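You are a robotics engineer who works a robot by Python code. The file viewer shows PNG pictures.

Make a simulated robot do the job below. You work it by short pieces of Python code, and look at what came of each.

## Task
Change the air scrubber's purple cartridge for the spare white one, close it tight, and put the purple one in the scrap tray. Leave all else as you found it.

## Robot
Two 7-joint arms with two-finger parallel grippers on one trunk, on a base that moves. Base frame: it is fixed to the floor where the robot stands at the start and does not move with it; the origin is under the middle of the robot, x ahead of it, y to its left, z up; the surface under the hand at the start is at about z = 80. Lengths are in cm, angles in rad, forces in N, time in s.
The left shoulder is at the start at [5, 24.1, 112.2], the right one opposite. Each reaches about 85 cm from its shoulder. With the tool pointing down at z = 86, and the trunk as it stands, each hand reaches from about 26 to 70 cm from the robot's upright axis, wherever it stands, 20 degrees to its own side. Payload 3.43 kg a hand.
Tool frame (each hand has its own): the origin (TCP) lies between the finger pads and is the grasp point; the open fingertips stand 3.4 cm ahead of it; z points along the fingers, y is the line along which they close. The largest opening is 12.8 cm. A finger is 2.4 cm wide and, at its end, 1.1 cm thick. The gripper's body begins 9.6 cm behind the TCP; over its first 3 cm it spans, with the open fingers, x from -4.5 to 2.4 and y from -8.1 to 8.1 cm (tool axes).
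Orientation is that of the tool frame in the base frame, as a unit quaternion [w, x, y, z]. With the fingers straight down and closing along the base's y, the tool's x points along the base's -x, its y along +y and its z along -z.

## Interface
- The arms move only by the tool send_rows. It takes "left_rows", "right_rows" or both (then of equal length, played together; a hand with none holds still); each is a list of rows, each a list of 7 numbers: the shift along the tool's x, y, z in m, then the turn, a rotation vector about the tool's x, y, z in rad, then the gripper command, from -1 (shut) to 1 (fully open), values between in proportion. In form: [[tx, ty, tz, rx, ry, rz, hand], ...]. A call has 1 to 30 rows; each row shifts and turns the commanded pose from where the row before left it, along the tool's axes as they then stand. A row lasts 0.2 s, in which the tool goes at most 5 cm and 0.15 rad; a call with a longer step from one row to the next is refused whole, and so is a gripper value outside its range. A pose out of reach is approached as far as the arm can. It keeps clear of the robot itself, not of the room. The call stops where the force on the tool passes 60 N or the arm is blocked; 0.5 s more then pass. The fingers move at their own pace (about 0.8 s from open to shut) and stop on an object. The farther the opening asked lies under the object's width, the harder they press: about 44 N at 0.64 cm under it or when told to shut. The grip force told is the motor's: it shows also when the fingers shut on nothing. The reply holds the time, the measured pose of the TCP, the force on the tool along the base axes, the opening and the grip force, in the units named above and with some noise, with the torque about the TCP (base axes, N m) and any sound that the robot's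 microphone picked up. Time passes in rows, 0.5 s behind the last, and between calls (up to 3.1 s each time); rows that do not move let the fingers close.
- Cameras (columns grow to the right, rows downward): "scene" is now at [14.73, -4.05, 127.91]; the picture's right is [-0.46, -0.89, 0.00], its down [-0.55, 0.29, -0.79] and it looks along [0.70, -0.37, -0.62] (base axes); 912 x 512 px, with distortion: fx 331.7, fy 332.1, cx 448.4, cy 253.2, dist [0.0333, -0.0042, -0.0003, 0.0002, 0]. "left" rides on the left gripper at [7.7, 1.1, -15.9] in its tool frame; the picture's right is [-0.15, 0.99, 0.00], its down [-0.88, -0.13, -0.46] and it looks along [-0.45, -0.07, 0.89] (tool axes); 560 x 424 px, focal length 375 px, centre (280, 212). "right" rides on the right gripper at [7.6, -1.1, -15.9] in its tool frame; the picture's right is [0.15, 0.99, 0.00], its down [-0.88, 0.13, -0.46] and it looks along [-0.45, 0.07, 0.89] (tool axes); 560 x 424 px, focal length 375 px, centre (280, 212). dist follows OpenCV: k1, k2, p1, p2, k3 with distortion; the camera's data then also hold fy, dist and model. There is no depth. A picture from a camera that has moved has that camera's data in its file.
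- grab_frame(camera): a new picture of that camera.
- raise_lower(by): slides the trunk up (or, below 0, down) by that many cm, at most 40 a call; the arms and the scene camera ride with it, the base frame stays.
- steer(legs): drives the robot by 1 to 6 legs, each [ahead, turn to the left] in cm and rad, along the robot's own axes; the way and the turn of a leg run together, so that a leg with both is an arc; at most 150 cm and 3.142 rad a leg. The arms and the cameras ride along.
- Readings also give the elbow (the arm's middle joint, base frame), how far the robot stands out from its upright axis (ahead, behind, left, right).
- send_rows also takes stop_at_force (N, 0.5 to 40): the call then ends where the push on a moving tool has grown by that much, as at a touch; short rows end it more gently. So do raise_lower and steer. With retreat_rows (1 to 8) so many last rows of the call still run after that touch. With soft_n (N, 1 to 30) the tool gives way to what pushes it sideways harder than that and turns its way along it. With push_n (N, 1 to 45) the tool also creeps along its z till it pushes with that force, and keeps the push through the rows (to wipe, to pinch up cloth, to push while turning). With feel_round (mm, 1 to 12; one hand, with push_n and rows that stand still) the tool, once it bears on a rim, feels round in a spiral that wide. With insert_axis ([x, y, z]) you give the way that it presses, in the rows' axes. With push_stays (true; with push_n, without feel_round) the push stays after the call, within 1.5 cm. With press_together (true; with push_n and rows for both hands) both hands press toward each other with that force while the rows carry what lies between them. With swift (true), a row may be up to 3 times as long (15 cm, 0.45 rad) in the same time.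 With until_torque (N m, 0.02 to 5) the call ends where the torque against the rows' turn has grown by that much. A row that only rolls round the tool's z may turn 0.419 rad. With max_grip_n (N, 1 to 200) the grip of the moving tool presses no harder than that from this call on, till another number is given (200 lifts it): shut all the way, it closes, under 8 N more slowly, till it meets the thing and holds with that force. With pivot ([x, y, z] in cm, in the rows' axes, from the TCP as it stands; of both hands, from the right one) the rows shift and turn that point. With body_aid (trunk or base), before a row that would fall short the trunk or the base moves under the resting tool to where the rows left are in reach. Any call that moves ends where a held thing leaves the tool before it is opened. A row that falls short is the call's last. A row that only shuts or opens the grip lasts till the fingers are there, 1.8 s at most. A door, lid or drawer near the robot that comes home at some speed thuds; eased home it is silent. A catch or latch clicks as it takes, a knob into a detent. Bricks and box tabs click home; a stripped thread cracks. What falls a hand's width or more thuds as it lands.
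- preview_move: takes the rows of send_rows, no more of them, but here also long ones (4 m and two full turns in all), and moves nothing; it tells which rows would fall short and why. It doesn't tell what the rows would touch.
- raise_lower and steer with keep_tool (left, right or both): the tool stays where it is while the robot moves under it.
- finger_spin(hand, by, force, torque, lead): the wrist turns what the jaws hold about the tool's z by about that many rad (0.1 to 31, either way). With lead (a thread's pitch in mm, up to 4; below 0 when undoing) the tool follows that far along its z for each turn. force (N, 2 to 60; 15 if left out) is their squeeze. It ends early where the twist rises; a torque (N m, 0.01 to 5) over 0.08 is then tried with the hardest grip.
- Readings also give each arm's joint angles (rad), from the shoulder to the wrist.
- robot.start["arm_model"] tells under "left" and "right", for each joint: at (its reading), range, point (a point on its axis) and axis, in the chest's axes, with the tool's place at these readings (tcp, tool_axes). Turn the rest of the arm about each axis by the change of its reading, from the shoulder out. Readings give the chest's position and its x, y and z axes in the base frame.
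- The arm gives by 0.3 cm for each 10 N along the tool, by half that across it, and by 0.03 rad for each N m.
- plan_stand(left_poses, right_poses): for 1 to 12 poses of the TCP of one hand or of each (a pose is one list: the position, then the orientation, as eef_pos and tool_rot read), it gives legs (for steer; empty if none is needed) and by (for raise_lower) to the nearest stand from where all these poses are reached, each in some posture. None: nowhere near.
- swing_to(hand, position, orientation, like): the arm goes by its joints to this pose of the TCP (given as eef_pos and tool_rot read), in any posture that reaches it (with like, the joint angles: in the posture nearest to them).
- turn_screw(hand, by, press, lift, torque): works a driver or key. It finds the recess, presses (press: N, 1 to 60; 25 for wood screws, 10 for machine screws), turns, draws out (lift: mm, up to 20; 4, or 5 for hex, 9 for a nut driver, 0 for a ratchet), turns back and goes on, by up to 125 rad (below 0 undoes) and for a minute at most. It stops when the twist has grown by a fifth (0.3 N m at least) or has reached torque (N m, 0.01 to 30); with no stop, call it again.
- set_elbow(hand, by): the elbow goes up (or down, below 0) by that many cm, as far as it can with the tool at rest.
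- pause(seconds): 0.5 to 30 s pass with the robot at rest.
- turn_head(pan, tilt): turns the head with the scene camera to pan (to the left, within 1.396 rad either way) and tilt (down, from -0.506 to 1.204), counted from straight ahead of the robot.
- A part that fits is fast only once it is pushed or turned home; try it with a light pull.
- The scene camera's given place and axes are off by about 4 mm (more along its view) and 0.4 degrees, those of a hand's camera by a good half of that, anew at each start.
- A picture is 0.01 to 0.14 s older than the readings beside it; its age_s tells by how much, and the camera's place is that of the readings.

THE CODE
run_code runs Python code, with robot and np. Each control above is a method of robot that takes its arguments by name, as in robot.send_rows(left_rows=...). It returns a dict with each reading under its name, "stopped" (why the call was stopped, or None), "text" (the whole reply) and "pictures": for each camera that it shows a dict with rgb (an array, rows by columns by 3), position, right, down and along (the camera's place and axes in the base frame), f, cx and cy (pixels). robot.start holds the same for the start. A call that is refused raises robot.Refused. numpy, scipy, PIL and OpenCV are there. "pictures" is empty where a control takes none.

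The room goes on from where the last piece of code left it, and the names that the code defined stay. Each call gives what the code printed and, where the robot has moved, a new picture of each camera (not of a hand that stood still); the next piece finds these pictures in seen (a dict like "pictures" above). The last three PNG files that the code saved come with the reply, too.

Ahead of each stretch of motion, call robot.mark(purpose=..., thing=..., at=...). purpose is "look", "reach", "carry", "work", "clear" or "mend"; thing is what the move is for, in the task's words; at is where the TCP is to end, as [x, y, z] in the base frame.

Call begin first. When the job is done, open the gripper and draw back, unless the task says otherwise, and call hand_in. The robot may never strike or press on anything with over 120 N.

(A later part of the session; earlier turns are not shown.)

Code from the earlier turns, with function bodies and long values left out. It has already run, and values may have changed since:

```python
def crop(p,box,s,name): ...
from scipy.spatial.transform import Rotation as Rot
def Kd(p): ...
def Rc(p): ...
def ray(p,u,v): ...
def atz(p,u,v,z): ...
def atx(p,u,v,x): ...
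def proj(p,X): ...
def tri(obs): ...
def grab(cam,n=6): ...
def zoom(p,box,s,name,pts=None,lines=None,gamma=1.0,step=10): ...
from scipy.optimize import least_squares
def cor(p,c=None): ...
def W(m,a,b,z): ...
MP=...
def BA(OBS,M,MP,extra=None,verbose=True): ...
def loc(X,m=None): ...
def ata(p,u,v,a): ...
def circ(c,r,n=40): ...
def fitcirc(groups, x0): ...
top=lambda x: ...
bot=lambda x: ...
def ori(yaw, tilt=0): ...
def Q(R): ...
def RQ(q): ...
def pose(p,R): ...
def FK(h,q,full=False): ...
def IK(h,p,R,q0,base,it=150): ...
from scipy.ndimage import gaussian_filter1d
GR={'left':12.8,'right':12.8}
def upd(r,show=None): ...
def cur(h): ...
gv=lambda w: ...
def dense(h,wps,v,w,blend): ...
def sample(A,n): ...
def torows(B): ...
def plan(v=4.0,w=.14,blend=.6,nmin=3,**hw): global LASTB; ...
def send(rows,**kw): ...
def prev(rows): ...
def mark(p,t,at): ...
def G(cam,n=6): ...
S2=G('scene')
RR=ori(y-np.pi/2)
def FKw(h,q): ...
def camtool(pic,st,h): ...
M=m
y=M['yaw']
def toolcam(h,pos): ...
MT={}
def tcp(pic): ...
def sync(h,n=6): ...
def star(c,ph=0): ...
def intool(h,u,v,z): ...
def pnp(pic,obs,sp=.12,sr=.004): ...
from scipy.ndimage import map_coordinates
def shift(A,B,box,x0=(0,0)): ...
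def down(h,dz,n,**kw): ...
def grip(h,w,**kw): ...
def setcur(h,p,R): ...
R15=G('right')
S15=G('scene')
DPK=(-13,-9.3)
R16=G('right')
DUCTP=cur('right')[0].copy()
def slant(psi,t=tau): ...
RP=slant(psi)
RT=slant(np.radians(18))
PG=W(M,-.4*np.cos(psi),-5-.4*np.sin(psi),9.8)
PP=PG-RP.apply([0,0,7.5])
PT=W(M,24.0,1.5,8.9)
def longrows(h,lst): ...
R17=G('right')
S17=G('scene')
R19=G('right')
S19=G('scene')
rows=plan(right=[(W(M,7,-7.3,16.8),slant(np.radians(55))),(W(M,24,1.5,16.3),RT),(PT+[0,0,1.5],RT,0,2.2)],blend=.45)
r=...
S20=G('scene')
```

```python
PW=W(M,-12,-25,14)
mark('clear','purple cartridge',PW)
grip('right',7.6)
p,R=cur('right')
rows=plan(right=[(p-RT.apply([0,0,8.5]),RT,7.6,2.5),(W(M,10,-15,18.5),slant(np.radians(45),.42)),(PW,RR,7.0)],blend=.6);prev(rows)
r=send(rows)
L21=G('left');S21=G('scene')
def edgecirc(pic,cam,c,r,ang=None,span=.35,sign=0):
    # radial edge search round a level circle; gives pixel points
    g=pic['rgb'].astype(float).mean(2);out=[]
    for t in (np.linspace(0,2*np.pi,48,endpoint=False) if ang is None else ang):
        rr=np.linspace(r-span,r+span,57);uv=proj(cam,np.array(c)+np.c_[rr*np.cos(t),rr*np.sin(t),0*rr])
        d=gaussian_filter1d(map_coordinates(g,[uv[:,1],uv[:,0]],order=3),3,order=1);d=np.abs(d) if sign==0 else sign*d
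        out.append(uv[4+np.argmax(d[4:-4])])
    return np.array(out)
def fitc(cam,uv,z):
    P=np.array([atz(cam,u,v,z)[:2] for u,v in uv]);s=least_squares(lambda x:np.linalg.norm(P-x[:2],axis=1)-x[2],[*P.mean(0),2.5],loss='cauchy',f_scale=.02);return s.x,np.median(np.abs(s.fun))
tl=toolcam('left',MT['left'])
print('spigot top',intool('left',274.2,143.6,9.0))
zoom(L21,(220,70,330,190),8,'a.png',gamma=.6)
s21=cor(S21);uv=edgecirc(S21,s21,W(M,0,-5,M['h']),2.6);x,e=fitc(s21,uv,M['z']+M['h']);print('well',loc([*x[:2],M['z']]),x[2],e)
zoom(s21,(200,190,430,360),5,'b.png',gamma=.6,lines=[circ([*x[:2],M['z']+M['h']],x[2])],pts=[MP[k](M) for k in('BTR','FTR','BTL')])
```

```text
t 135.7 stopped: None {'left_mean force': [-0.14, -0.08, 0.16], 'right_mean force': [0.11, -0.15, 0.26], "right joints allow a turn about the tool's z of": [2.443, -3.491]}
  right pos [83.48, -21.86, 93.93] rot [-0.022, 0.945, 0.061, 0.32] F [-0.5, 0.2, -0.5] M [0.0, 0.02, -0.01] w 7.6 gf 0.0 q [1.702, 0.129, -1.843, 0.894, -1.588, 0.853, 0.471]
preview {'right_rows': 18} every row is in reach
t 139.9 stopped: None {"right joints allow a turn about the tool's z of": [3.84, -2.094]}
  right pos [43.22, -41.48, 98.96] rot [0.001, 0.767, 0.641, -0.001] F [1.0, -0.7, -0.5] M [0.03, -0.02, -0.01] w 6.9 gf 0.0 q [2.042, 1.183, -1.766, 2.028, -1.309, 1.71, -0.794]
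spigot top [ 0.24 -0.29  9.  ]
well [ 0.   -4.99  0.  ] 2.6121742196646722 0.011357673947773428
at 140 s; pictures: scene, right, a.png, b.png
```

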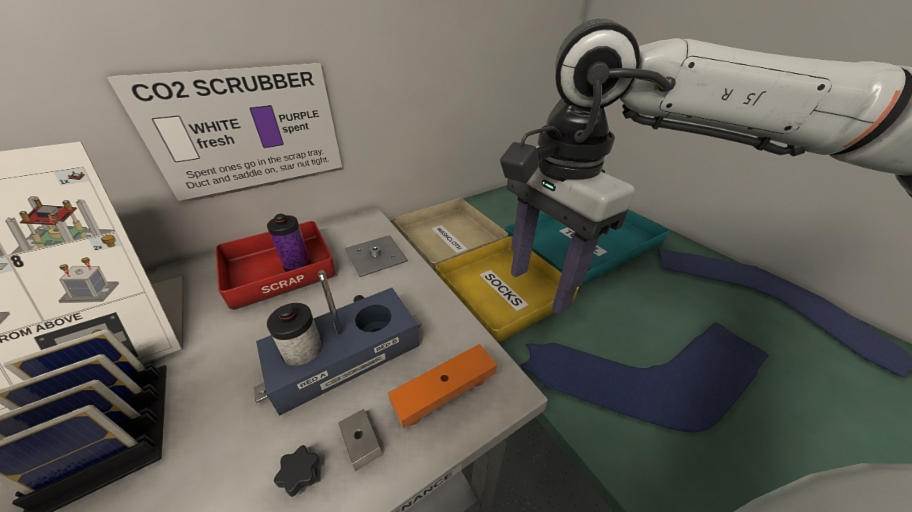

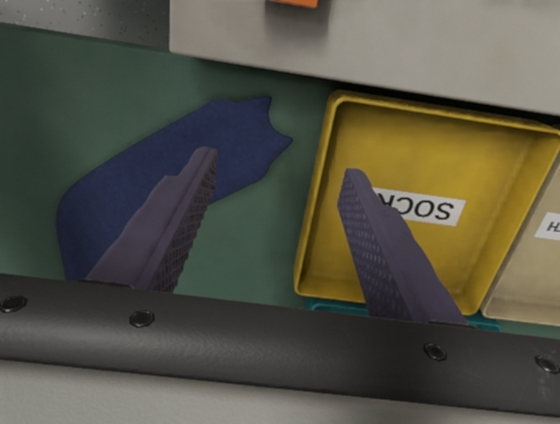

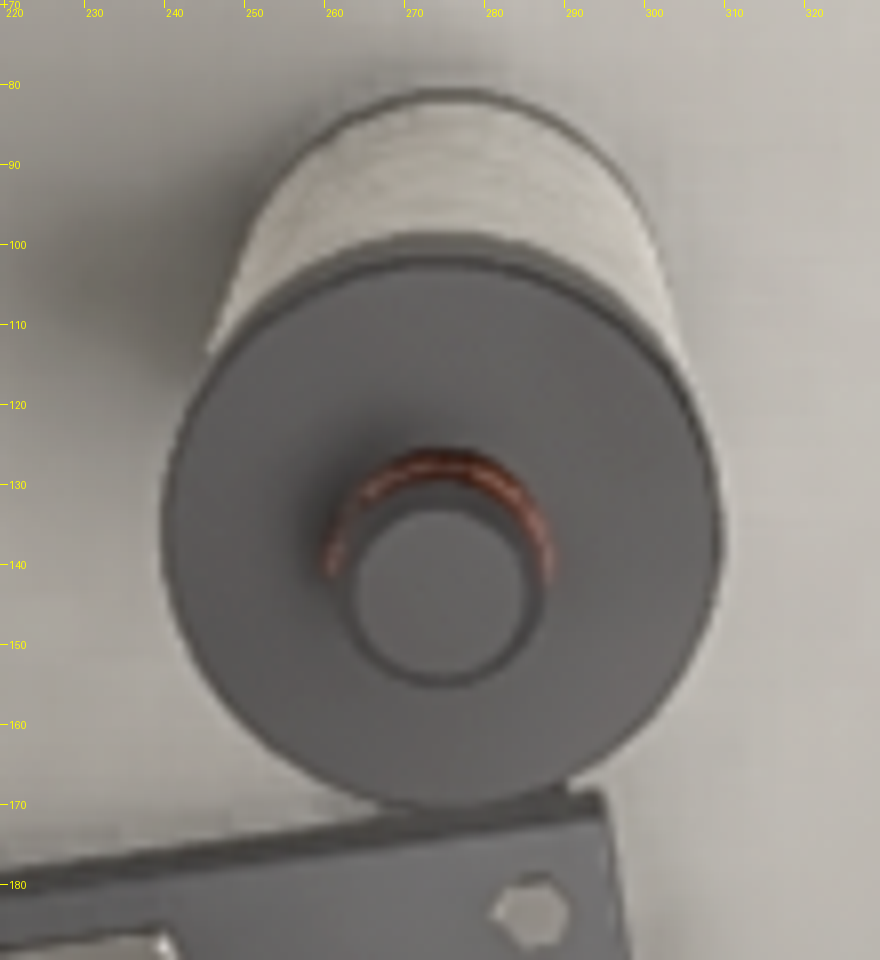

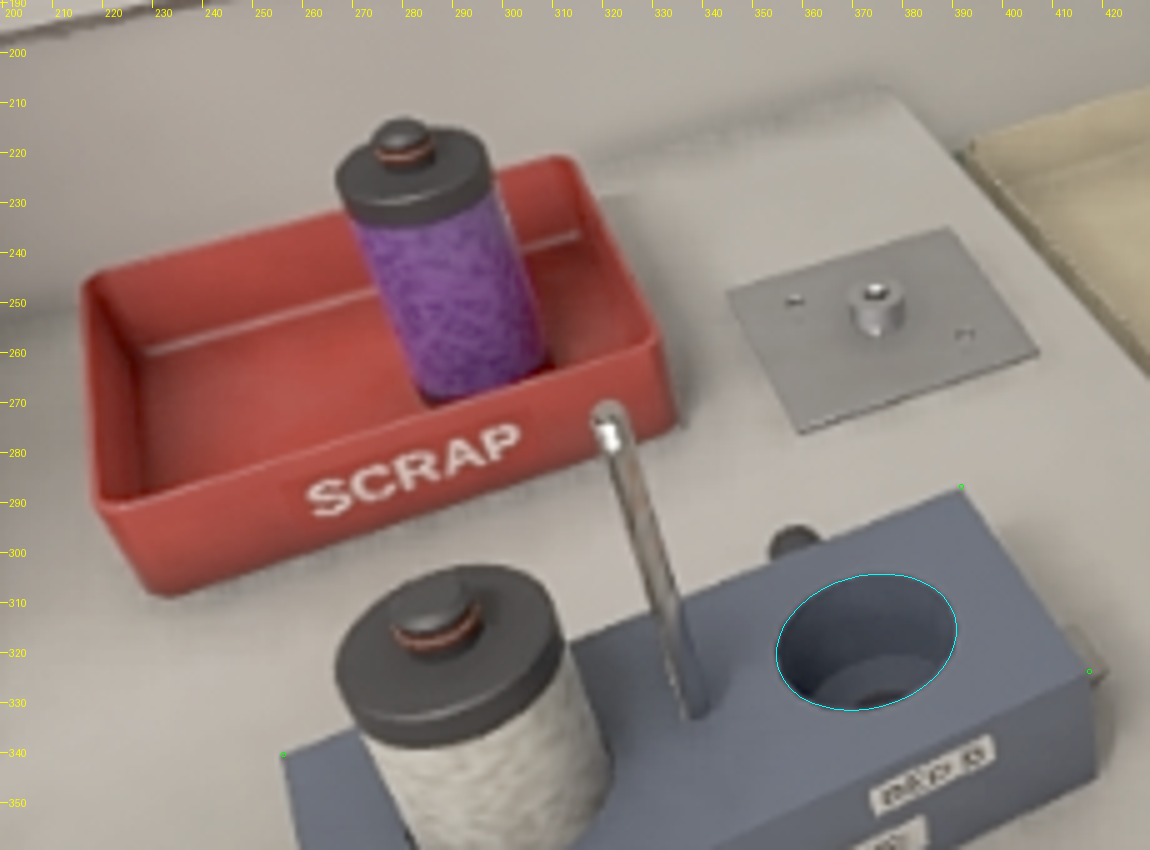

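```python
uv=edgecirc(L21,tl,[.24,-.29,10.1],2.5,ang=np.linspace(.9,2*np.pi-.9,36));print(fitc(tl,uv,10.1))
p,R=cur('left');tg=p+R.apply([.22,-.29,10.8]);print(tg)
mark('reach','spare white cartridge',tg)
r=send(plan(left=[(tg,R,7.2)],v=2.5))
L22=G('left')
uv=edgecirc(L22,tl,[0,0,-.7],2.5,span=.45);print(fitc(tl,uv,-.7))
zoom(L22,(190,100,370,290),5.5,'a.png',gamma=.6)
```

```text
(array([ 0.34, -0.25,  2.49]), np.float64(0.007447008988729742))
[52.33 18.97 94.02]
t 142.1 stopped: None {"left joints allow a turn about the tool's z of": [2.443, -3.491]}
  left pos [52.48, 19.08, 94.09] rot [0.001, -0.641, 0.768, 0.002] F [0.3, 0.1, 0.2] M [0.01, 0.0, 0.02] w 7.39 gf 0.1 q [1.909, 1.309, -1.723, 2.3, -1.388, 1.648, -0.511]
(array([0.14, 0.05, 2.51]), np.float64(0.011065497163723848))
at 142 s; pictures: scene, left, a.png
```

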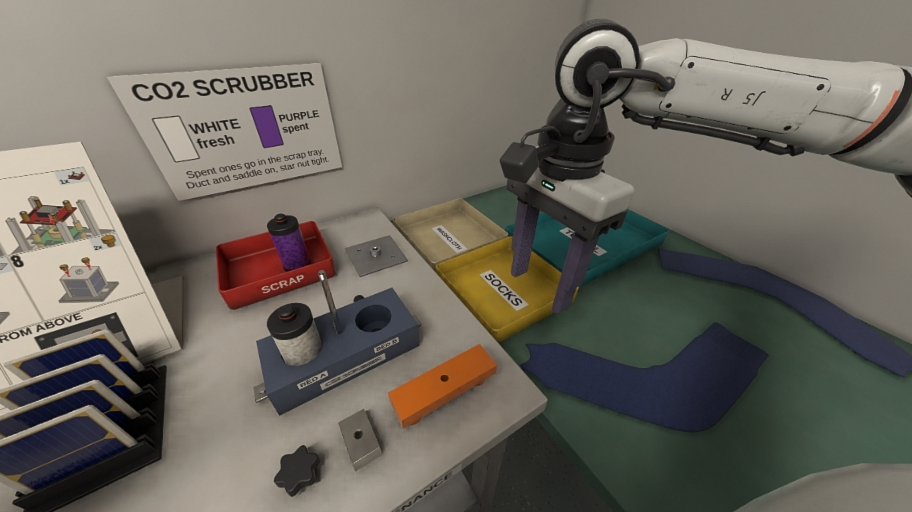

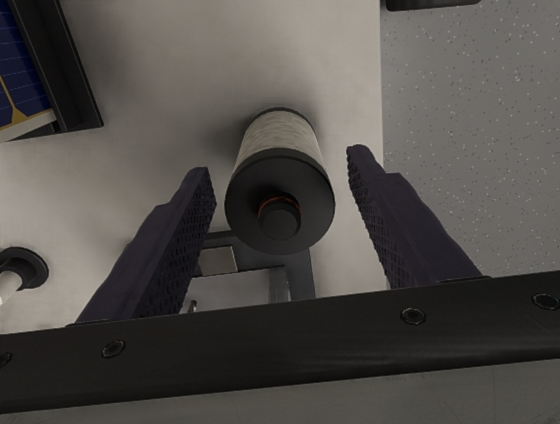

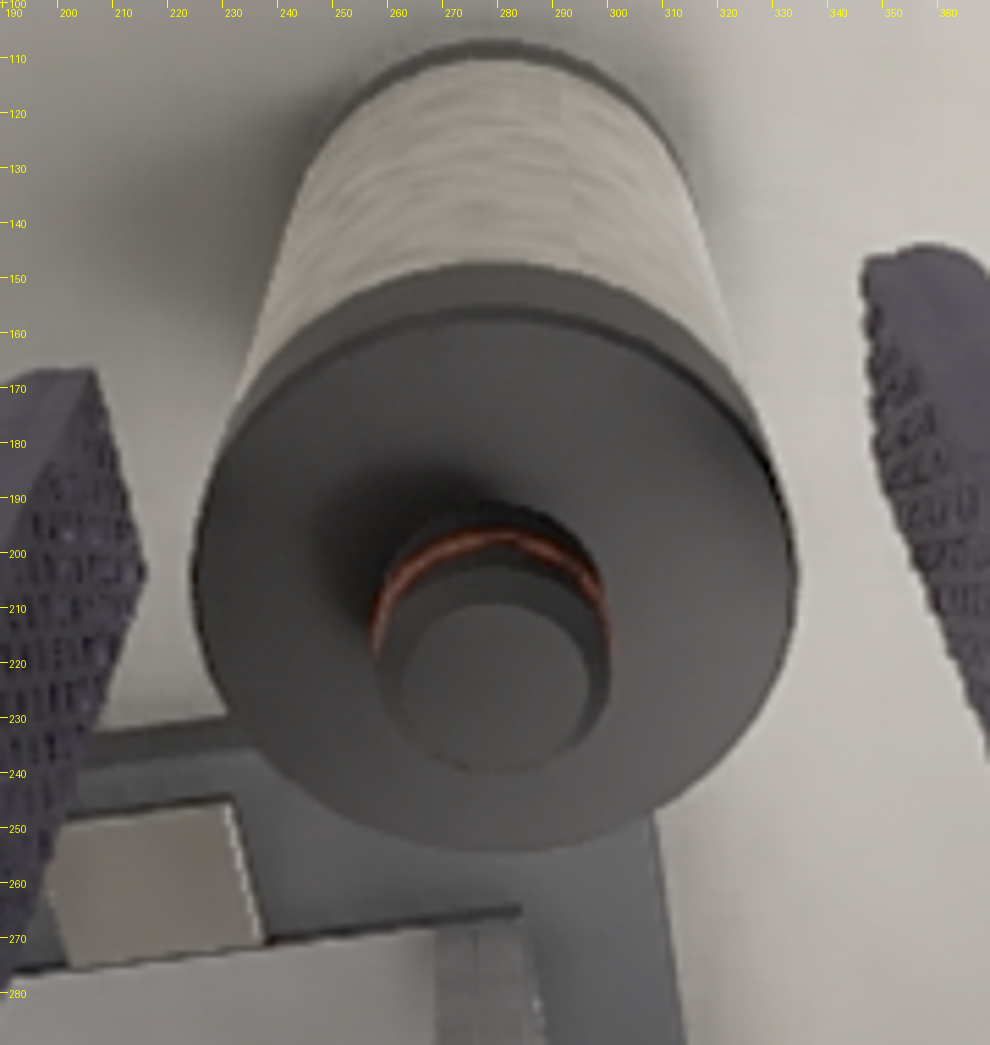

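```python
r=grip('left',0,max_grip_n=45)
L23=G('left');ZS=loc(cur('left')[0])[2];print(ZS)
uv=edgecirc(L23,tl,[.14,0,-.7],2.5,span=.3);print('top',fitc(tl,uv,-.7))
uv=edgecirc(L23,tl,[.14,0,9.3],2.5,ang=np.linspace(-1.1,1.1,25),span=.3,sign=1);print('bot',fitc(tl,uv,9.3))
p,RLg=cur('left');RL=ori(y+np.pi/2)
HB=W(M,0,-4.86,4.88+9.3+1.0)
rows=plan(left=[(p+[0,0,7],RL,0,2.5),(W(M,-5,13,27.5),RL),(W(M,0,-5,27.5),RL,0,3.5),(HB,RL,0,2.2)],blend=.4);prev(rows)
print(np.array([loc(b[:3]) for b in LASTB['left']]))
```

```text
t 143.4 stopped: None {'left_mean force': [-0.08, 0.22, 0.28], 'right_mean force': [0.17, 0.05, -0.13], "left joints allow a turn about the tool's z of": [2.443, -3.491]}
  left pos [52.47, 19.08, 94.08] rot [0.001, -0.641, 0.768, 0.002] F [-0.1, -0.1, -0.5] M [0.02, 0.01, 0.0] w 4.94 gf 43.8 q [1.909, 1.309, -1.723, 2.302, -1.389, 1.646, -0.511]
9.283165950541019
top (array([ 0.13, -0.01,  2.51]), np.float64(0.013219198257830023))
bot (array([ 0.08, -0.01,  2.51]), np.float64(0.007989032449473576))
preview {'left_rows': 24} left hand would fall short: row 17 (row 17: the arm would meet the robot's body; short by 1.8 cm and 0.0 rad; another posture of the arm reaches the last pose; with body_aid the robot looks for a place from which the rows are in reach)
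[[-13.95  36.09   9.28]
 [-13.95  36.09   9.69]
 [-13.95  36.09  10.91]
 [-13.95  36.09  12.95]
 [-13.9   35.95  15.36]
 [-13.12  33.94  17.3 ]
 [-11.85  30.65  18.92]
 [-10.56  27.33  20.54]
 [ -9.27  24.01  22.15]
 [ -7.98  20.69  23.77]
 [ -6.69  17.36  25.38]
 [ -5.42  14.04  26.91]
 [ -4.37  10.74  27.49]
 [ -3.46   7.44  27.5 ]
 [ -2.54   4.14  27.5 ]
 [ -1.62   0.85  27.5 ]
 [ -0.71  -2.44  27.49]
 [ -0.07  -4.75  26.85]
 [ -0.    -4.97  24.86]
 [  0.    -4.95  22.71]
 [  0.    -4.92  20.56]
 [  0.    -4.9   18.41]
 [  0.    -4.88  16.61]
 [  0.    -4.86  15.54]
 [ -0.    -4.86  15.18]]
at 143 s; pictures: scene, left
```

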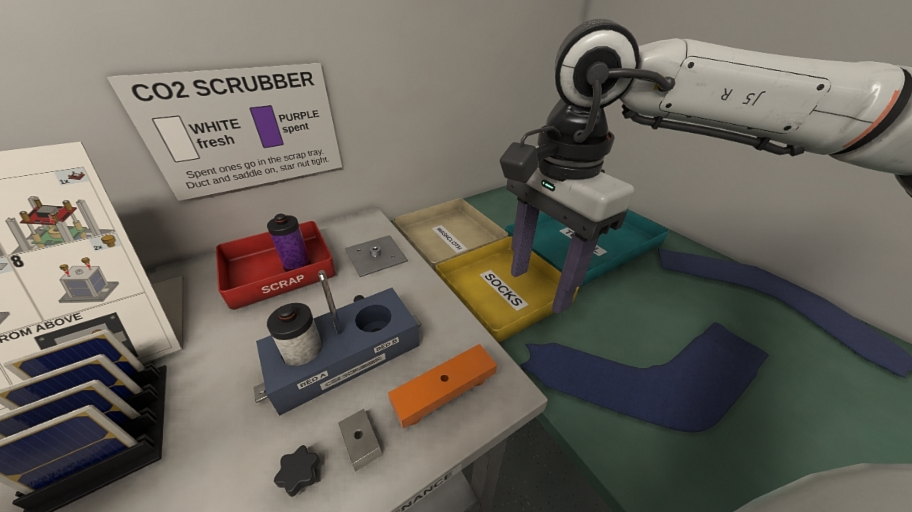

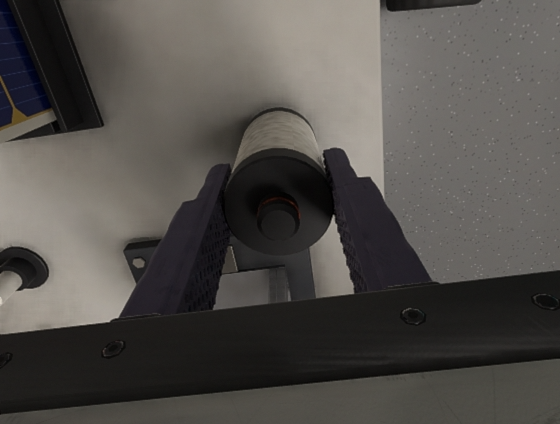

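```python
HB=W(M,0,-4.9,4.88+9.3+1.0)
rows=plan(left=[(p+[0,0,6],RL,0,2.5),(W(M,-9.5,12,17),RL),(W(M,-7,-4.8,17),RL,0,3.5),(W(M,0,-4.9,16.6),RL,0,2),(HB,RL,0,1.2)],blend=.4);prev(rows)
print(np.array([loc(b[:3]) for b in LASTB['left']]))
```

```text
preview {'left_rows': 22} every row is in reach
[[-13.95  36.09   9.28]
 [-13.95  36.09   9.68]
 [-13.95  36.09  10.87]
 [-13.95  36.08  12.85]
 [-13.85  35.5   14.9 ]
 [-13.28  32.43  15.54]
 [-12.59  28.7   15.81]
 [-11.9   24.97  16.08]
 [-11.21  21.23  16.34]
 [-10.52  17.5   16.61]
 [ -9.83  13.78  16.87]
 [ -9.25  10.27  16.99]
 [ -8.75   6.97  17.  ]
 [ -8.26   3.67  17.  ]
 [ -7.77   0.38  17.  ]
 [ -7.26  -2.86  17.  ]
 [ -6.14  -4.7   16.95]
 [ -4.29  -4.84  16.84]
 [ -2.39  -4.87  16.74]
 [ -0.62  -4.89  16.56]
 [ -0.03  -4.9   15.92]
 [ -0.    -4.9   15.37]
 [ -0.    -4.9   15.18]]
at 143 s; pictures: scene
```

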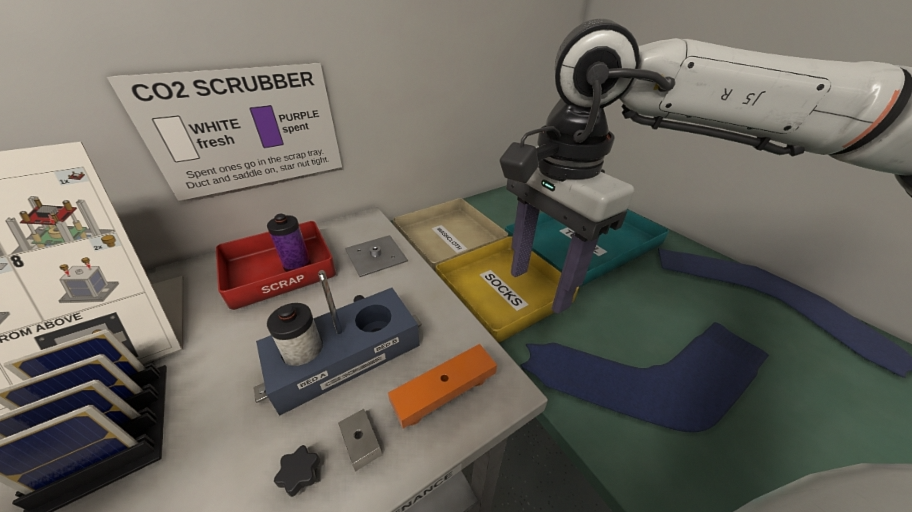

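```python
rows=plan(left=[(p+[0,0,6],RL,0,2.5),(W(M,-9.5,12,17),RL),(W(M,-6.3,-3.4,17),RL,0,3.5),(W(M,-3,-4.9,16.9),RL,0,2.2),(W(M,0,-4.9,16.6),RL,0,2),(HB,RL,0,1.2)],blend=.4)
pv=prev(rows)
if 'every row' in pv['text']:
    mark('carry','spare white cartridge',W(M,0,-4.9,10.4))
    r=send(rows)
    L24=G('left');S24=G('scene')
    zoom(cor(L24),(190,10,390,270),4,'a.png',gamma=.6,lines=[circ(W(M,0,-5,M['h']),2.6)],pts=[MP[k](M) for k in('BTR','FTR','BTL','FTL')])
    zoom(cor(S24),(300,220,430,360),7,'b.png',gamma=.6,lines=[circ(W(M,0,-5,z),2.5) for z in (5.88,)])
```

```text
preview {'left_rows': 21} every row is in reach
t 147.9 stopped: None {"left joints allow a turn about the tool's z of": [2.618, -3.491]}
  left pos [58.82, -24.04, 100.01] rot [-0.002, -0.641, 0.768, -0.001] F [0.1, 0.3, -2.6] M [0.0, 0.03, 0.0] w 4.94 gf 44.4 q [1.883, -0.227, -1.677, 0.859, -1.223, 1.634, -0.422]
at 148 s; pictures: scene, left, a.png, b.png
```

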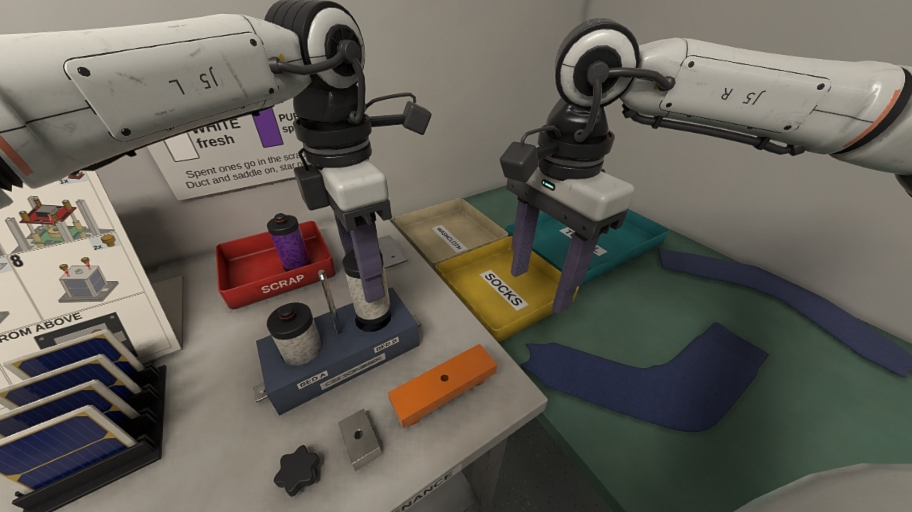

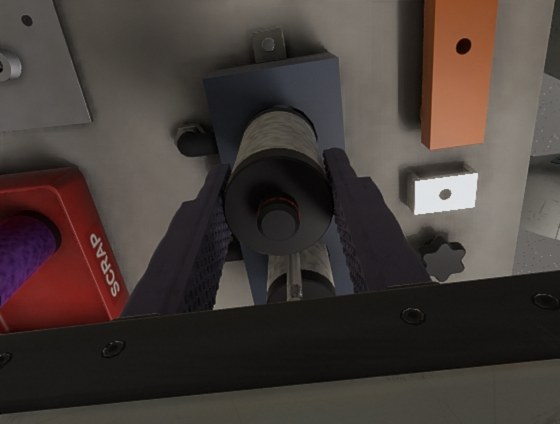

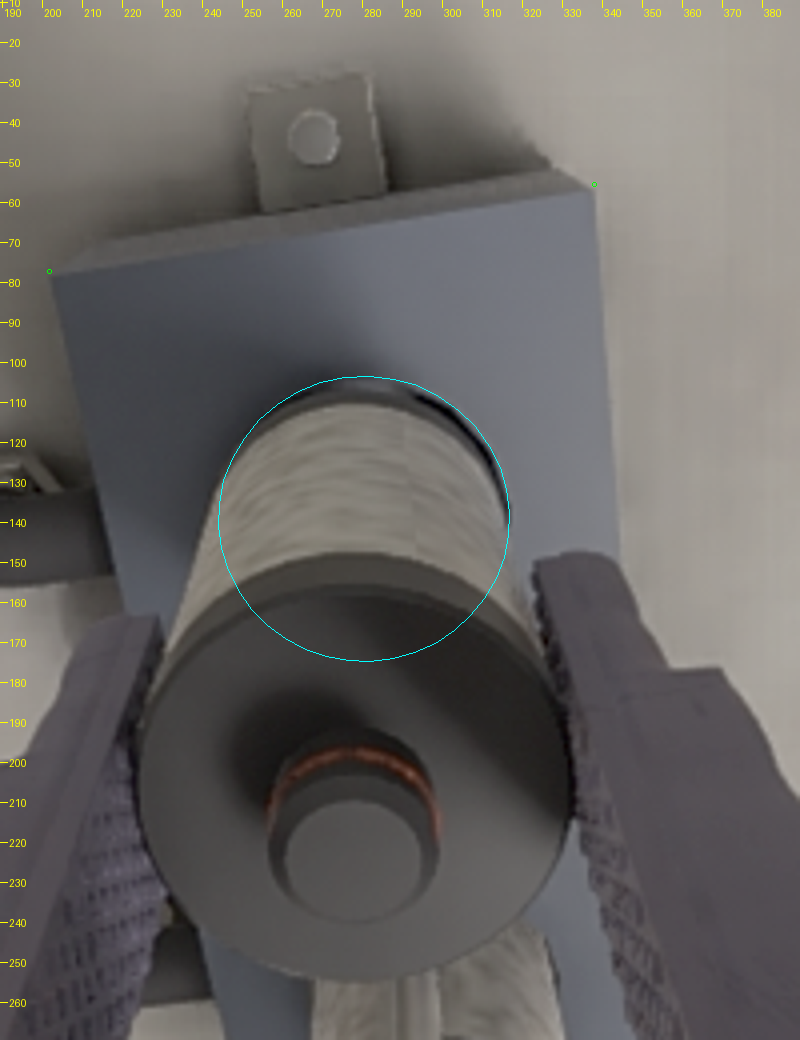

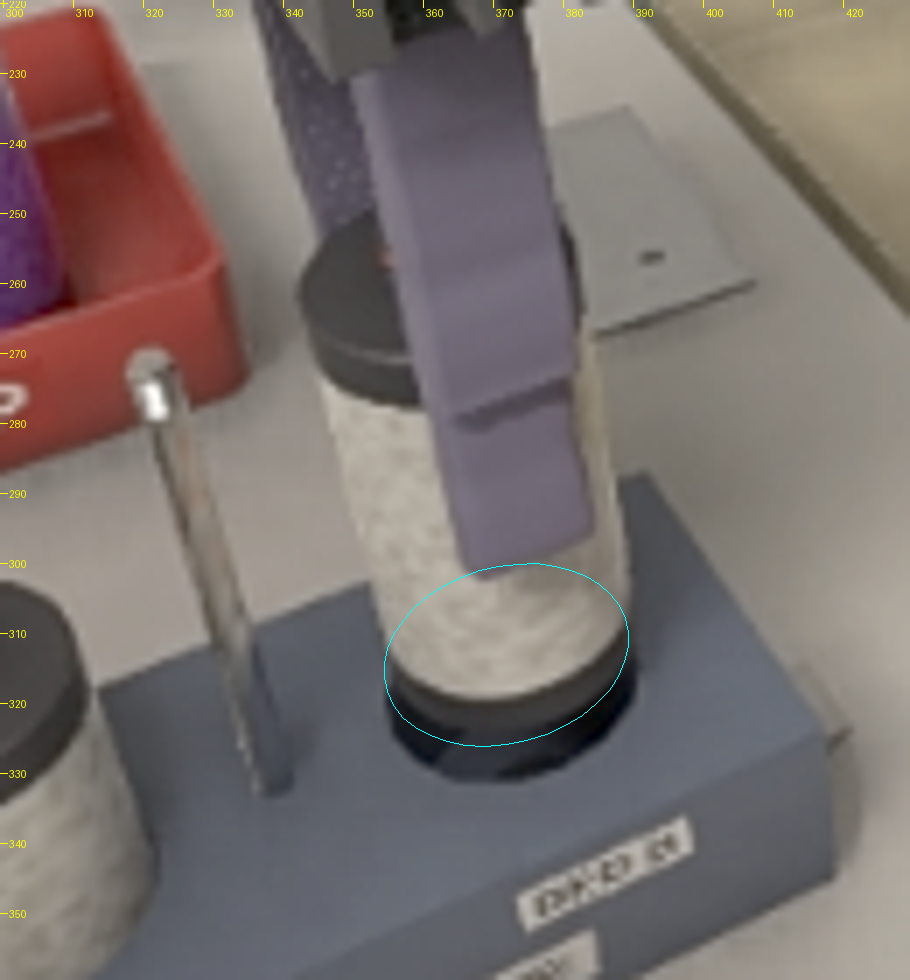

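```python
MP['BBR']=lambda m:W(m,m['hw'],-m['hl'],0)
zoom(L24,(265,255,325,310),12,'a.png',gamma=.6,step=5)
q24,p24,Rl24=pnp(L24,[('BTR',202,78.7),('FTR',338,57),('FBR',327.5,51.5),('BBR',215.5,69.5)])
print('bottom centre',loc(p24+Rl24.apply([.08,-.01,9.3])),'top',loc(p24+Rl24.apply([.13,-.01,-.7])))
uv=edgecirc(L24,q24,W(M,0,-5,M['h']),2.6,ang=y-np.pi/2+np.linspace(-1.2,.8,25),span=.18,sign=1);x,e=fitc(q24,uv,M['z']+M['h']);print('well in hand cam',loc([*x[:2],0])[:2],x[2],e)
def scal(S):
    # scene camera lined up on the box corners, by the picture's shift against S2
    d=shift(S2,S,(250,375,345,420));q=cor(S2);q['rgb']=S['rgb'];q['cx']=q['cx']+d[0];q['cy']=q['cy']+d[1];return q
s24=scal(S24)
uvw=edgecirc(S21,scal(S21),W(M,0,-5,M['h']),2.6);x,e=fitc(scal(S21),uvw,M['z']+M['h']);print('well scene',loc([*x[:2],0])[:2],x[2])
uvb=edgecirc(S24,s24,W(M,0,-5,7.1),2.45,ang=y+np.pi+np.linspace(-1.5,1.0,25),span=.4,sign=-1)
for z in (6.9,7.1,7.3):
    x,e=fitc(s24,uvb,M['z']+z);print('cap upper edge',z,loc([*x[:2],0])[:2],x[2],e)
zoom(s24,(345,295,400,340),16,'b.png',gamma=.45,step=5,lines=[circ(W(M,0,-5,z),2.5) for z in (5.88,7.08)])
```

```text
pnp tcp [ 0.1  -5.03 15.33] z [-0.0018, -0.0066, -1.0] res 1.64
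bottom centre [ 0.11 -5.17  6.04] top [ 0.11 -5.15 16.04]
well in hand cam [ 0.08 -4.87] 2.7243402230747455 0.018369859113105846
well scene [ 0.01 -5.04] 2.617331410435433
cap upper edge 6.9 [ 0.28 -5.27] 2.470971619187476 0.010358024447937542
cap upper edge 7.1 [ 0.09 -5.22] 2.4572083896344266 0.010306241230962687
cap upper edge 7.3 [-0.1  -5.18] 2.4434446816937885 0.01025407138993506
at 148 s; pictures: a.png, b.png
```

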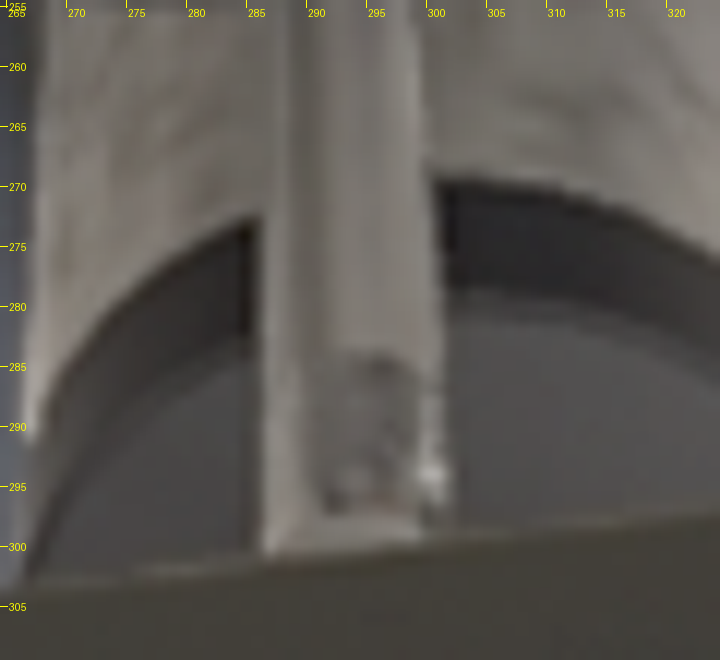

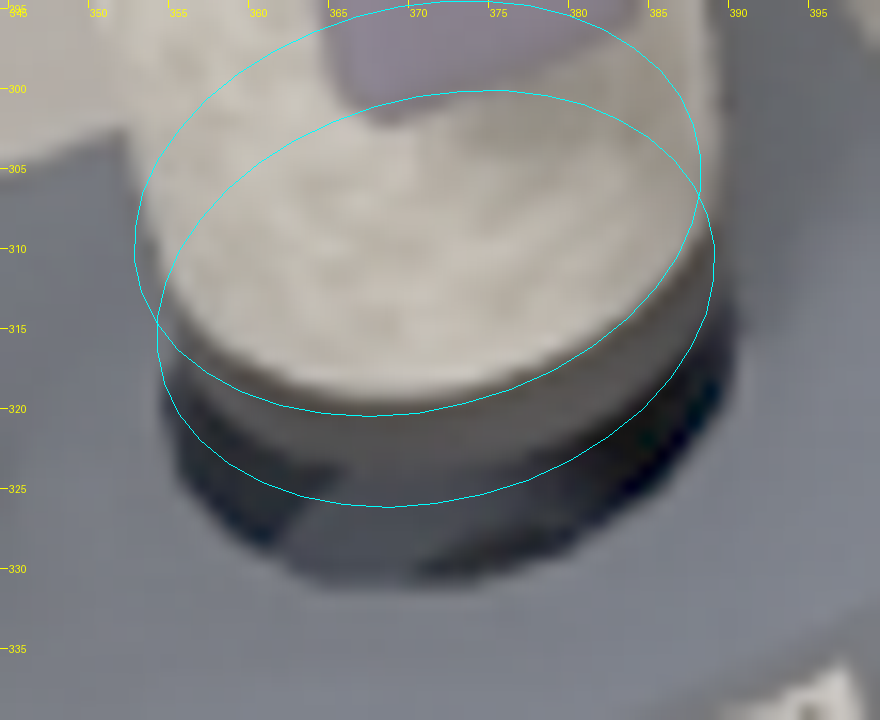

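```python
def steps(h,ds,**kw):
    p,R=cur(h);Rz=Rot.from_euler('z',y)
    return send({h+'_rows':[[float(v) for v in R.inv().apply(Rz.apply(d))/100]+[0,0,0,gv(GR[h])] for d in ds]},**kw)
r=steps('left',[(-.11,.17,-.3),(0,0,-.3),(0,0,-.3),(0,0,-.3),(0,0,-.3)]+[(0,0,-.45)]*7+[(0,0,-.25)]*4,stop_at_force=6)
print(loc(cur('left')[0]))
L25=G('left');S25=G('scene')
zoom(scal(S25),(250,240,430,380),6,'b.png',gamma=.6,lines=[circ(W(M,0,b,11.1),2.5) for b in (-5,5)])
```

```text
t 151.4 stopped: stopped in row 15 (left hand): the force on the tool changed by as much as was asked; the commanded pose now lies on the row's line, as far along as the tool got {"left joints allow a turn about the tool's z of": [2.618, -3.491], 'stopped in row 15 (left hand)': "the force on the tool changed by as much as was asked; the commanded pose now lies on the row's line, as far along as the tool got"}
  left pos [58.86, -23.58, 95.32] rot [-0.002, -0.641, 0.768, -0.001] F [-0.4, -0.3, -0.3] M [0.03, 0.0, 0.06] w 4.94 gf 44.1 q [1.81, -0.195, -1.719, 0.949, -1.265, 1.546, -0.379]
[ 0.03 -4.72 10.52]
at 151 s; pictures: scene, left, b.png
```

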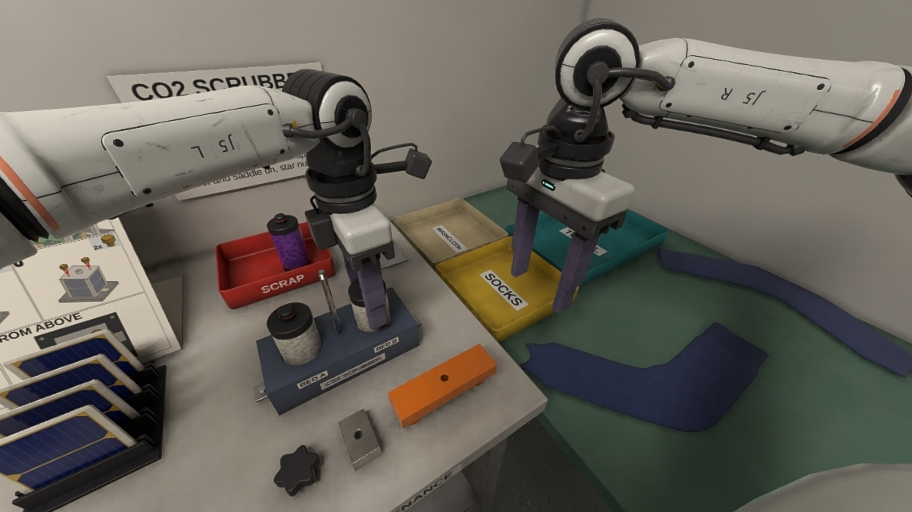

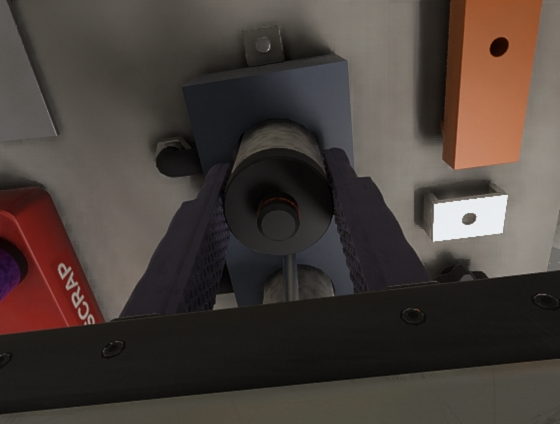

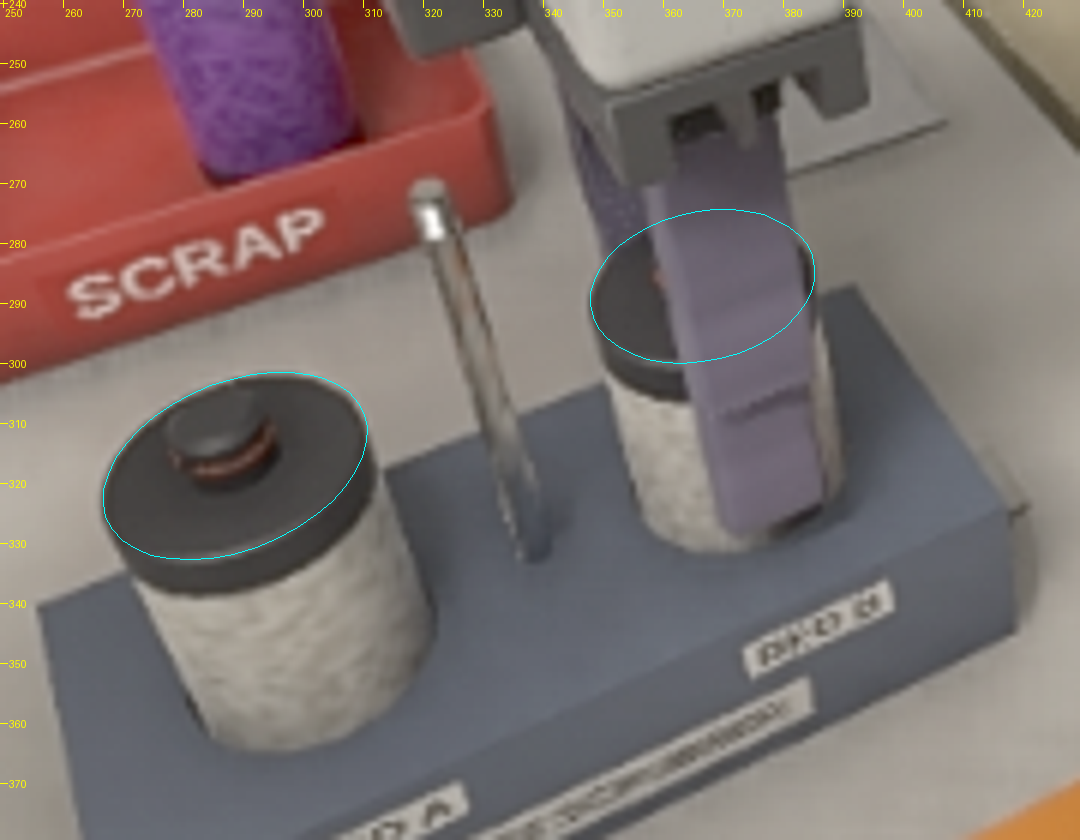

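```python
PL=W(M,-12,30,21)
mark('clear','spare white cartridge',PL)
grip('left',7.4)
p,R=cur('left')
rows=plan(left=[(p+[0,0,10],RL,7.4,2.5),(W(M,-.5,3,21),RL),(PL,RL)],blend=.45);pv=prev(rows)
if 'every row' in pv['text']:
    r=send(rows)
    S26=G('scene')
    d0=shift(S15,S26,(250,375,345,420))
    print('B top vs before',shift(S15,S26,(350,276,386,300))-d0,'A',shift(S15,S26,(268,303,312,334))-d0)
    zoom(scal(S26),(250,240,430,380),6,'b.png',gamma=.6,lines=[circ(W(M,0,b,11.1),2.5) for b in (-5,5)])
    print('duct on bench',loc(DUCTP),loc(atz(scal(S26),444,377.5,M['z']+3.6)))
```

```text
t 152.2 stopped: None {'left_mean force': [0.02, -0.35, 0.04], 'right_mean force': [0.27, 0.11, 0.13], "left joints allow a turn about the tool's z of": [2.618, -3.491]}
  left pos [58.74, -23.55, 95.26] rot [-0.002, -0.641, 0.768, -0.001] F [0.3, 0.4, 1.1] M [0.03, 0.02, -0.04] w 7.42 gf 0.1 q [1.808, -0.192, -1.721, 0.951, -1.265, 1.546, -0.38]
preview {'left_rows': 17} every row is in reach
t 155.9 stopped: None {"left joints allow a turn about the tool's z of": [2.618, -3.491]}
  left pos [53.07, 12.64, 105.73] rot [0.002, -0.64, 0.768, -0.003] F [0.2, -0.2, -0.3] M [-0.02, 0.01, -0.03] w 7.42 gf 0.0 q [2.084, 1.005, -1.55, 2.087, -1.103, 1.815, -0.36]
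B top vs before [-0.54  0.53] A [-0.23 -0.13]
duct on bench [-13.04  -9.31   4.53] [-13.17  -9.36   3.6 ]
at 156 s; pictures: scene, left, b.png
```

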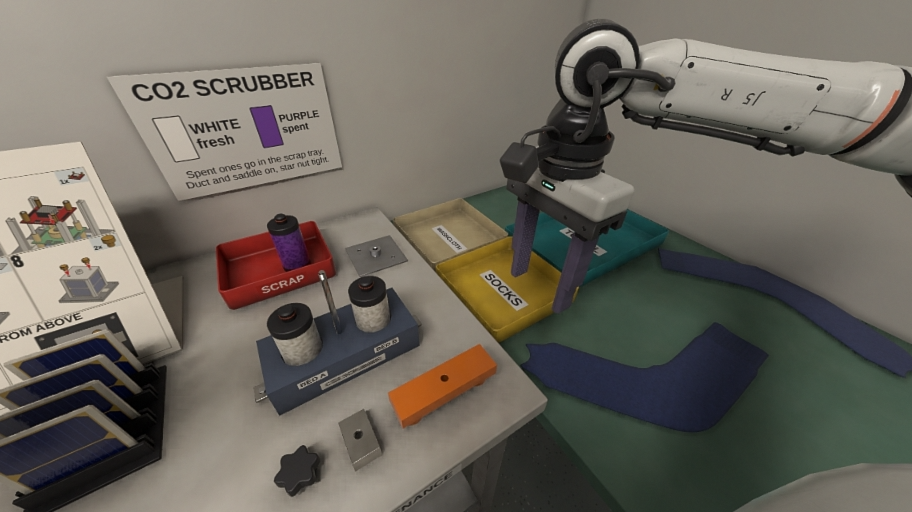

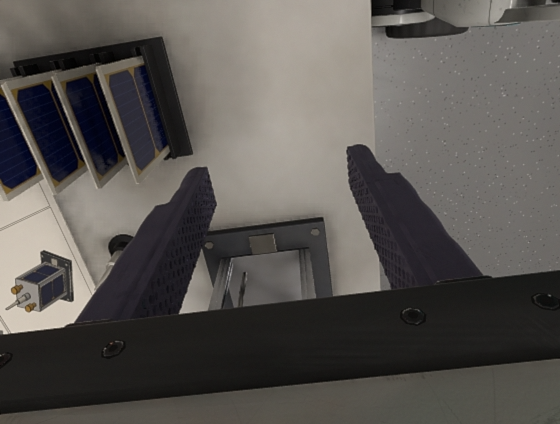

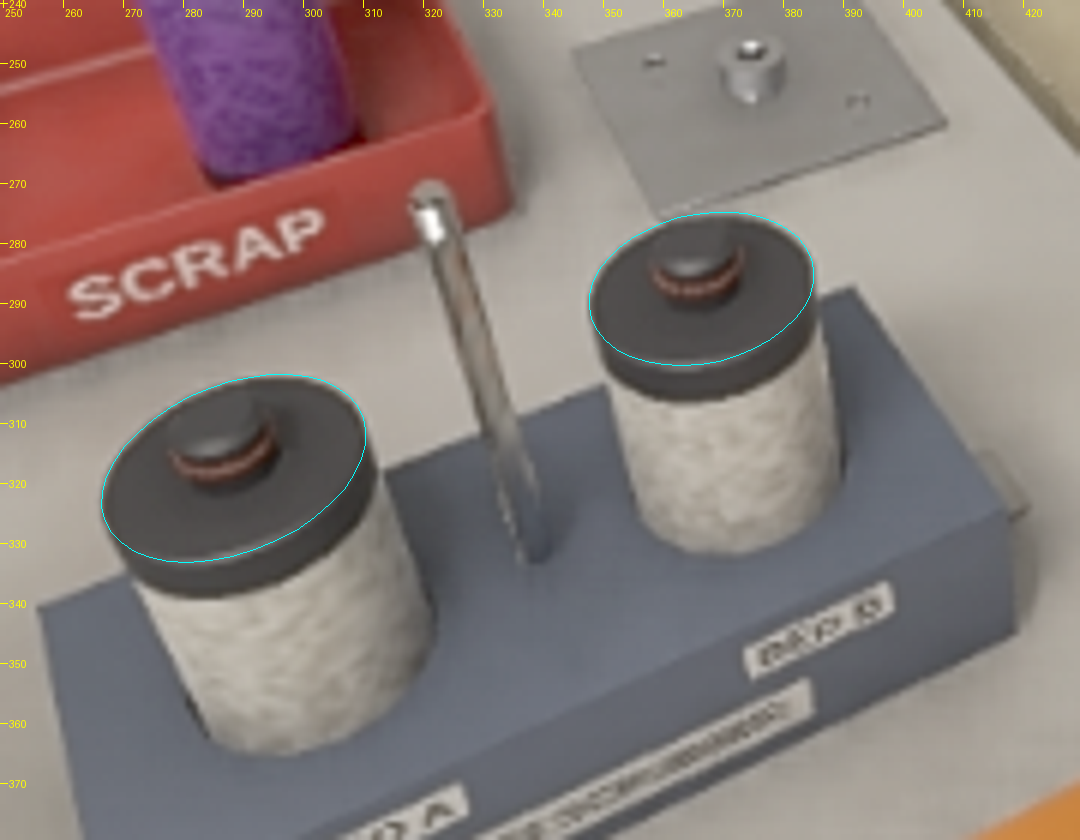

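```python
pd=W(M,-13.05,-9.3,4.6);mark('reach','duct',pd)
r=send(plan(right=[(W(M,-13.05,-9.3,11),RR,6.5),(pd,RR,6.5,2)],blend=.45))
R27=G('right')
tr=toolcam('right',MT['right'])
def hole(pic,c,rad,z,sign=1,span=.25):
    uv=edgecirc(pic,tr,[c[0],c[1],z],rad,span=span,sign=sign);x,e=fitc(tr,uv,z);uv=edgecirc(pic,tr,[x[0],x[1],z],rad,span=.15,sign=sign);return fitc(tr,uv,z)
def fitc(cam,uv,z):
    P=np.array([atz(cam,u,v,z)[:2] for u,v in uv]);A=np.c_[2*P,np.ones(len(P))];k=np.linalg.lstsq(A,(P**2).sum(1),rcond=None)[0]
    s=least_squares(lambda x:np.linalg.norm(P-x[:2],axis=1)-x[2],[k[0],k[1],np.sqrt(k[2]+k[0]**2+k[1]**2)],loss='cauchy',f_scale=.02);return s.x,np.median(np.abs(s.fun))
print('then',hole(R16,(-.13,0),.5,.95),'now',hole(R27,(-.13,0),.5,.95))
zoom(cor(R27),(180,10,400,310),3.5,'b.png',gamma=.6,step=20)
```

```text
t 158.6 stopped: None {"right joints allow a turn about the tool's z of": [3.316, -2.618]}
  right pos [45.35, -25.77, 89.23] rot [0.001, 0.768, 0.641, 0.0] F [-0.3, -1.2, 0.0] M [0.0, 0.0, 0.03] w 6.51 gf 0.1 q [1.836, 0.757, -1.834, 2.149, -1.452, 1.401, -0.283]
then (array([-0.13,  0.01,  0.49]), np.float64(0.006971221646457193)) now (array([-0.12, -0.06,  0.49]), np.float64(0.008382798643279704))
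at 159 s; pictures: scene, right, b.png
```

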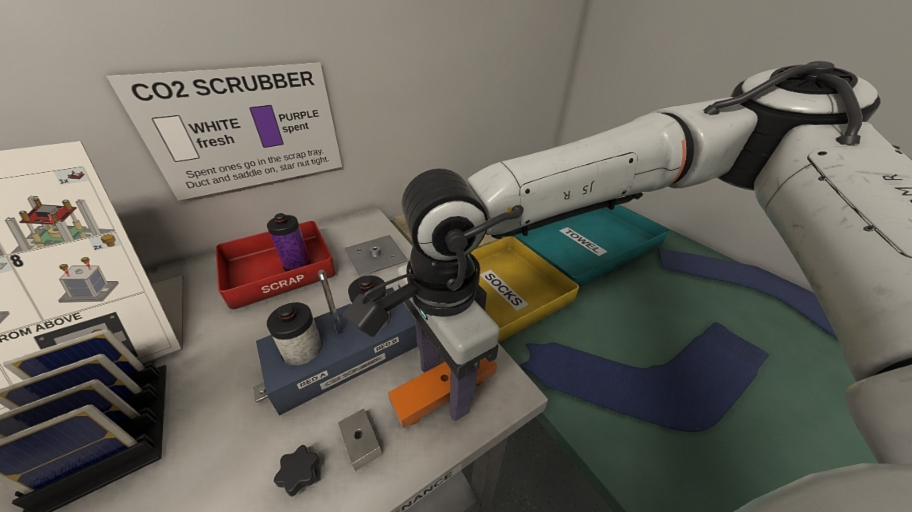

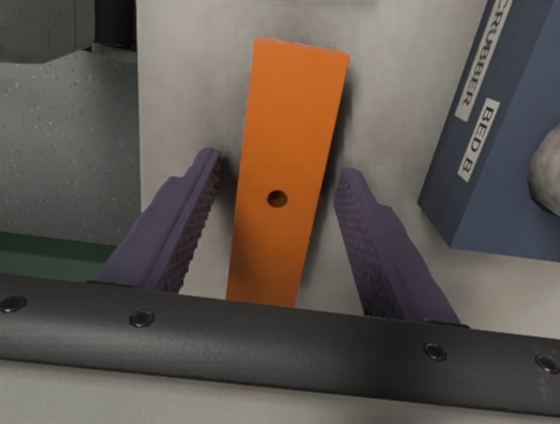

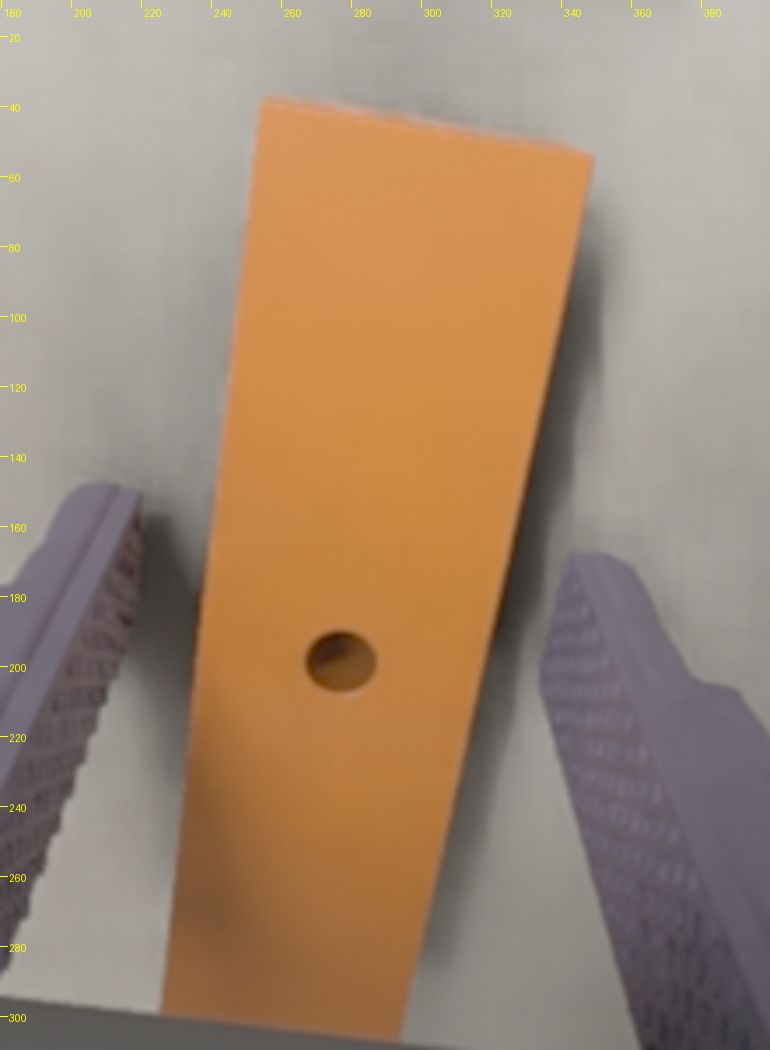

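```python
r=grip('right',0,max_grip_n=45)
ph=W(M,-.06,.1,20.75);mark('carry','duct',W(M,0,.1,15.75))
r=send(plan(right=[(W(M,-13.05,-9.3,10.5),RR,0,2.8),(W(M,-8.5,-5,21),RR),(ph,RR,0,3)],blend=.45))
R28=G('right');S28=G('scene')
print('in hand',hole(R28,(-.13,0),.5,.95))
for n,b in dict(plate=(405,200,495,275),hose=(356,55,390,90),tray=(455,40,520,190),capA=(272,22,305,36),boxL=(225,20,245,120),saddle=(100,35,178,100),corner=(65,240,100,270)).items(): print(n,shift(R15,R28,b))
d0=shift(S15,S28,(250,375,345,420));print('scene ductL',shift(S15,S28,(238,250,295,300))-d0,'ductR',shift(S15,S28,(340,220,385,270))-d0)
zoom(scal(S28),(240,210,410,350),6.5,'a.png',gamma=.6)
```

```text
t 159.5 stopped: None {'left_mean force': [-0.11, 0.11, 0.24], 'right_mean force': [-0.15, -0.23, 0.11], "right joints allow a turn about the tool's z of": [3.316, -2.618]}
  right pos [45.34, -25.8, 89.23] rot [0.001, 0.768, 0.641, 0.0] F [-0.3, -1.0, 0.1] M [0.01, 0.03, 0.0] w 3.93 gf 43.9 q [1.834, 0.759, -1.833, 2.15, -1.454, 1.401, -0.284]
t 162.4 stopped: None {"right joints allow a turn about the tool's z of": [4.014, -2.443]}
  right pos [59.58, -18.69, 105.61] rot [0.001, 0.768, 0.641, 0.0] F [0.3, -0.7, -0.4] M [0.03, -0.02, 0.01] w 3.93 gf 44.5 q [2.007, 0.264, -1.665, 1.326, -1.168, 1.695, -0.572]
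in hand (array([-0.1 ,  0.01,  0.5 ]), np.float64(0.0037837845726455543))
plate [ 1.65 -0.64]
hose [0.74 0.18]
tray [ 0.82 -0.41]
capA [1.44 0.95]
boxL [1.47 0.3 ]
saddle [1.92 1.64]
corner [3.18 0.39]
scene ductL [-2.47 -0.25] ductR [-0.97 -0.85]
at 162 s; pictures: scene, right, a.png
```

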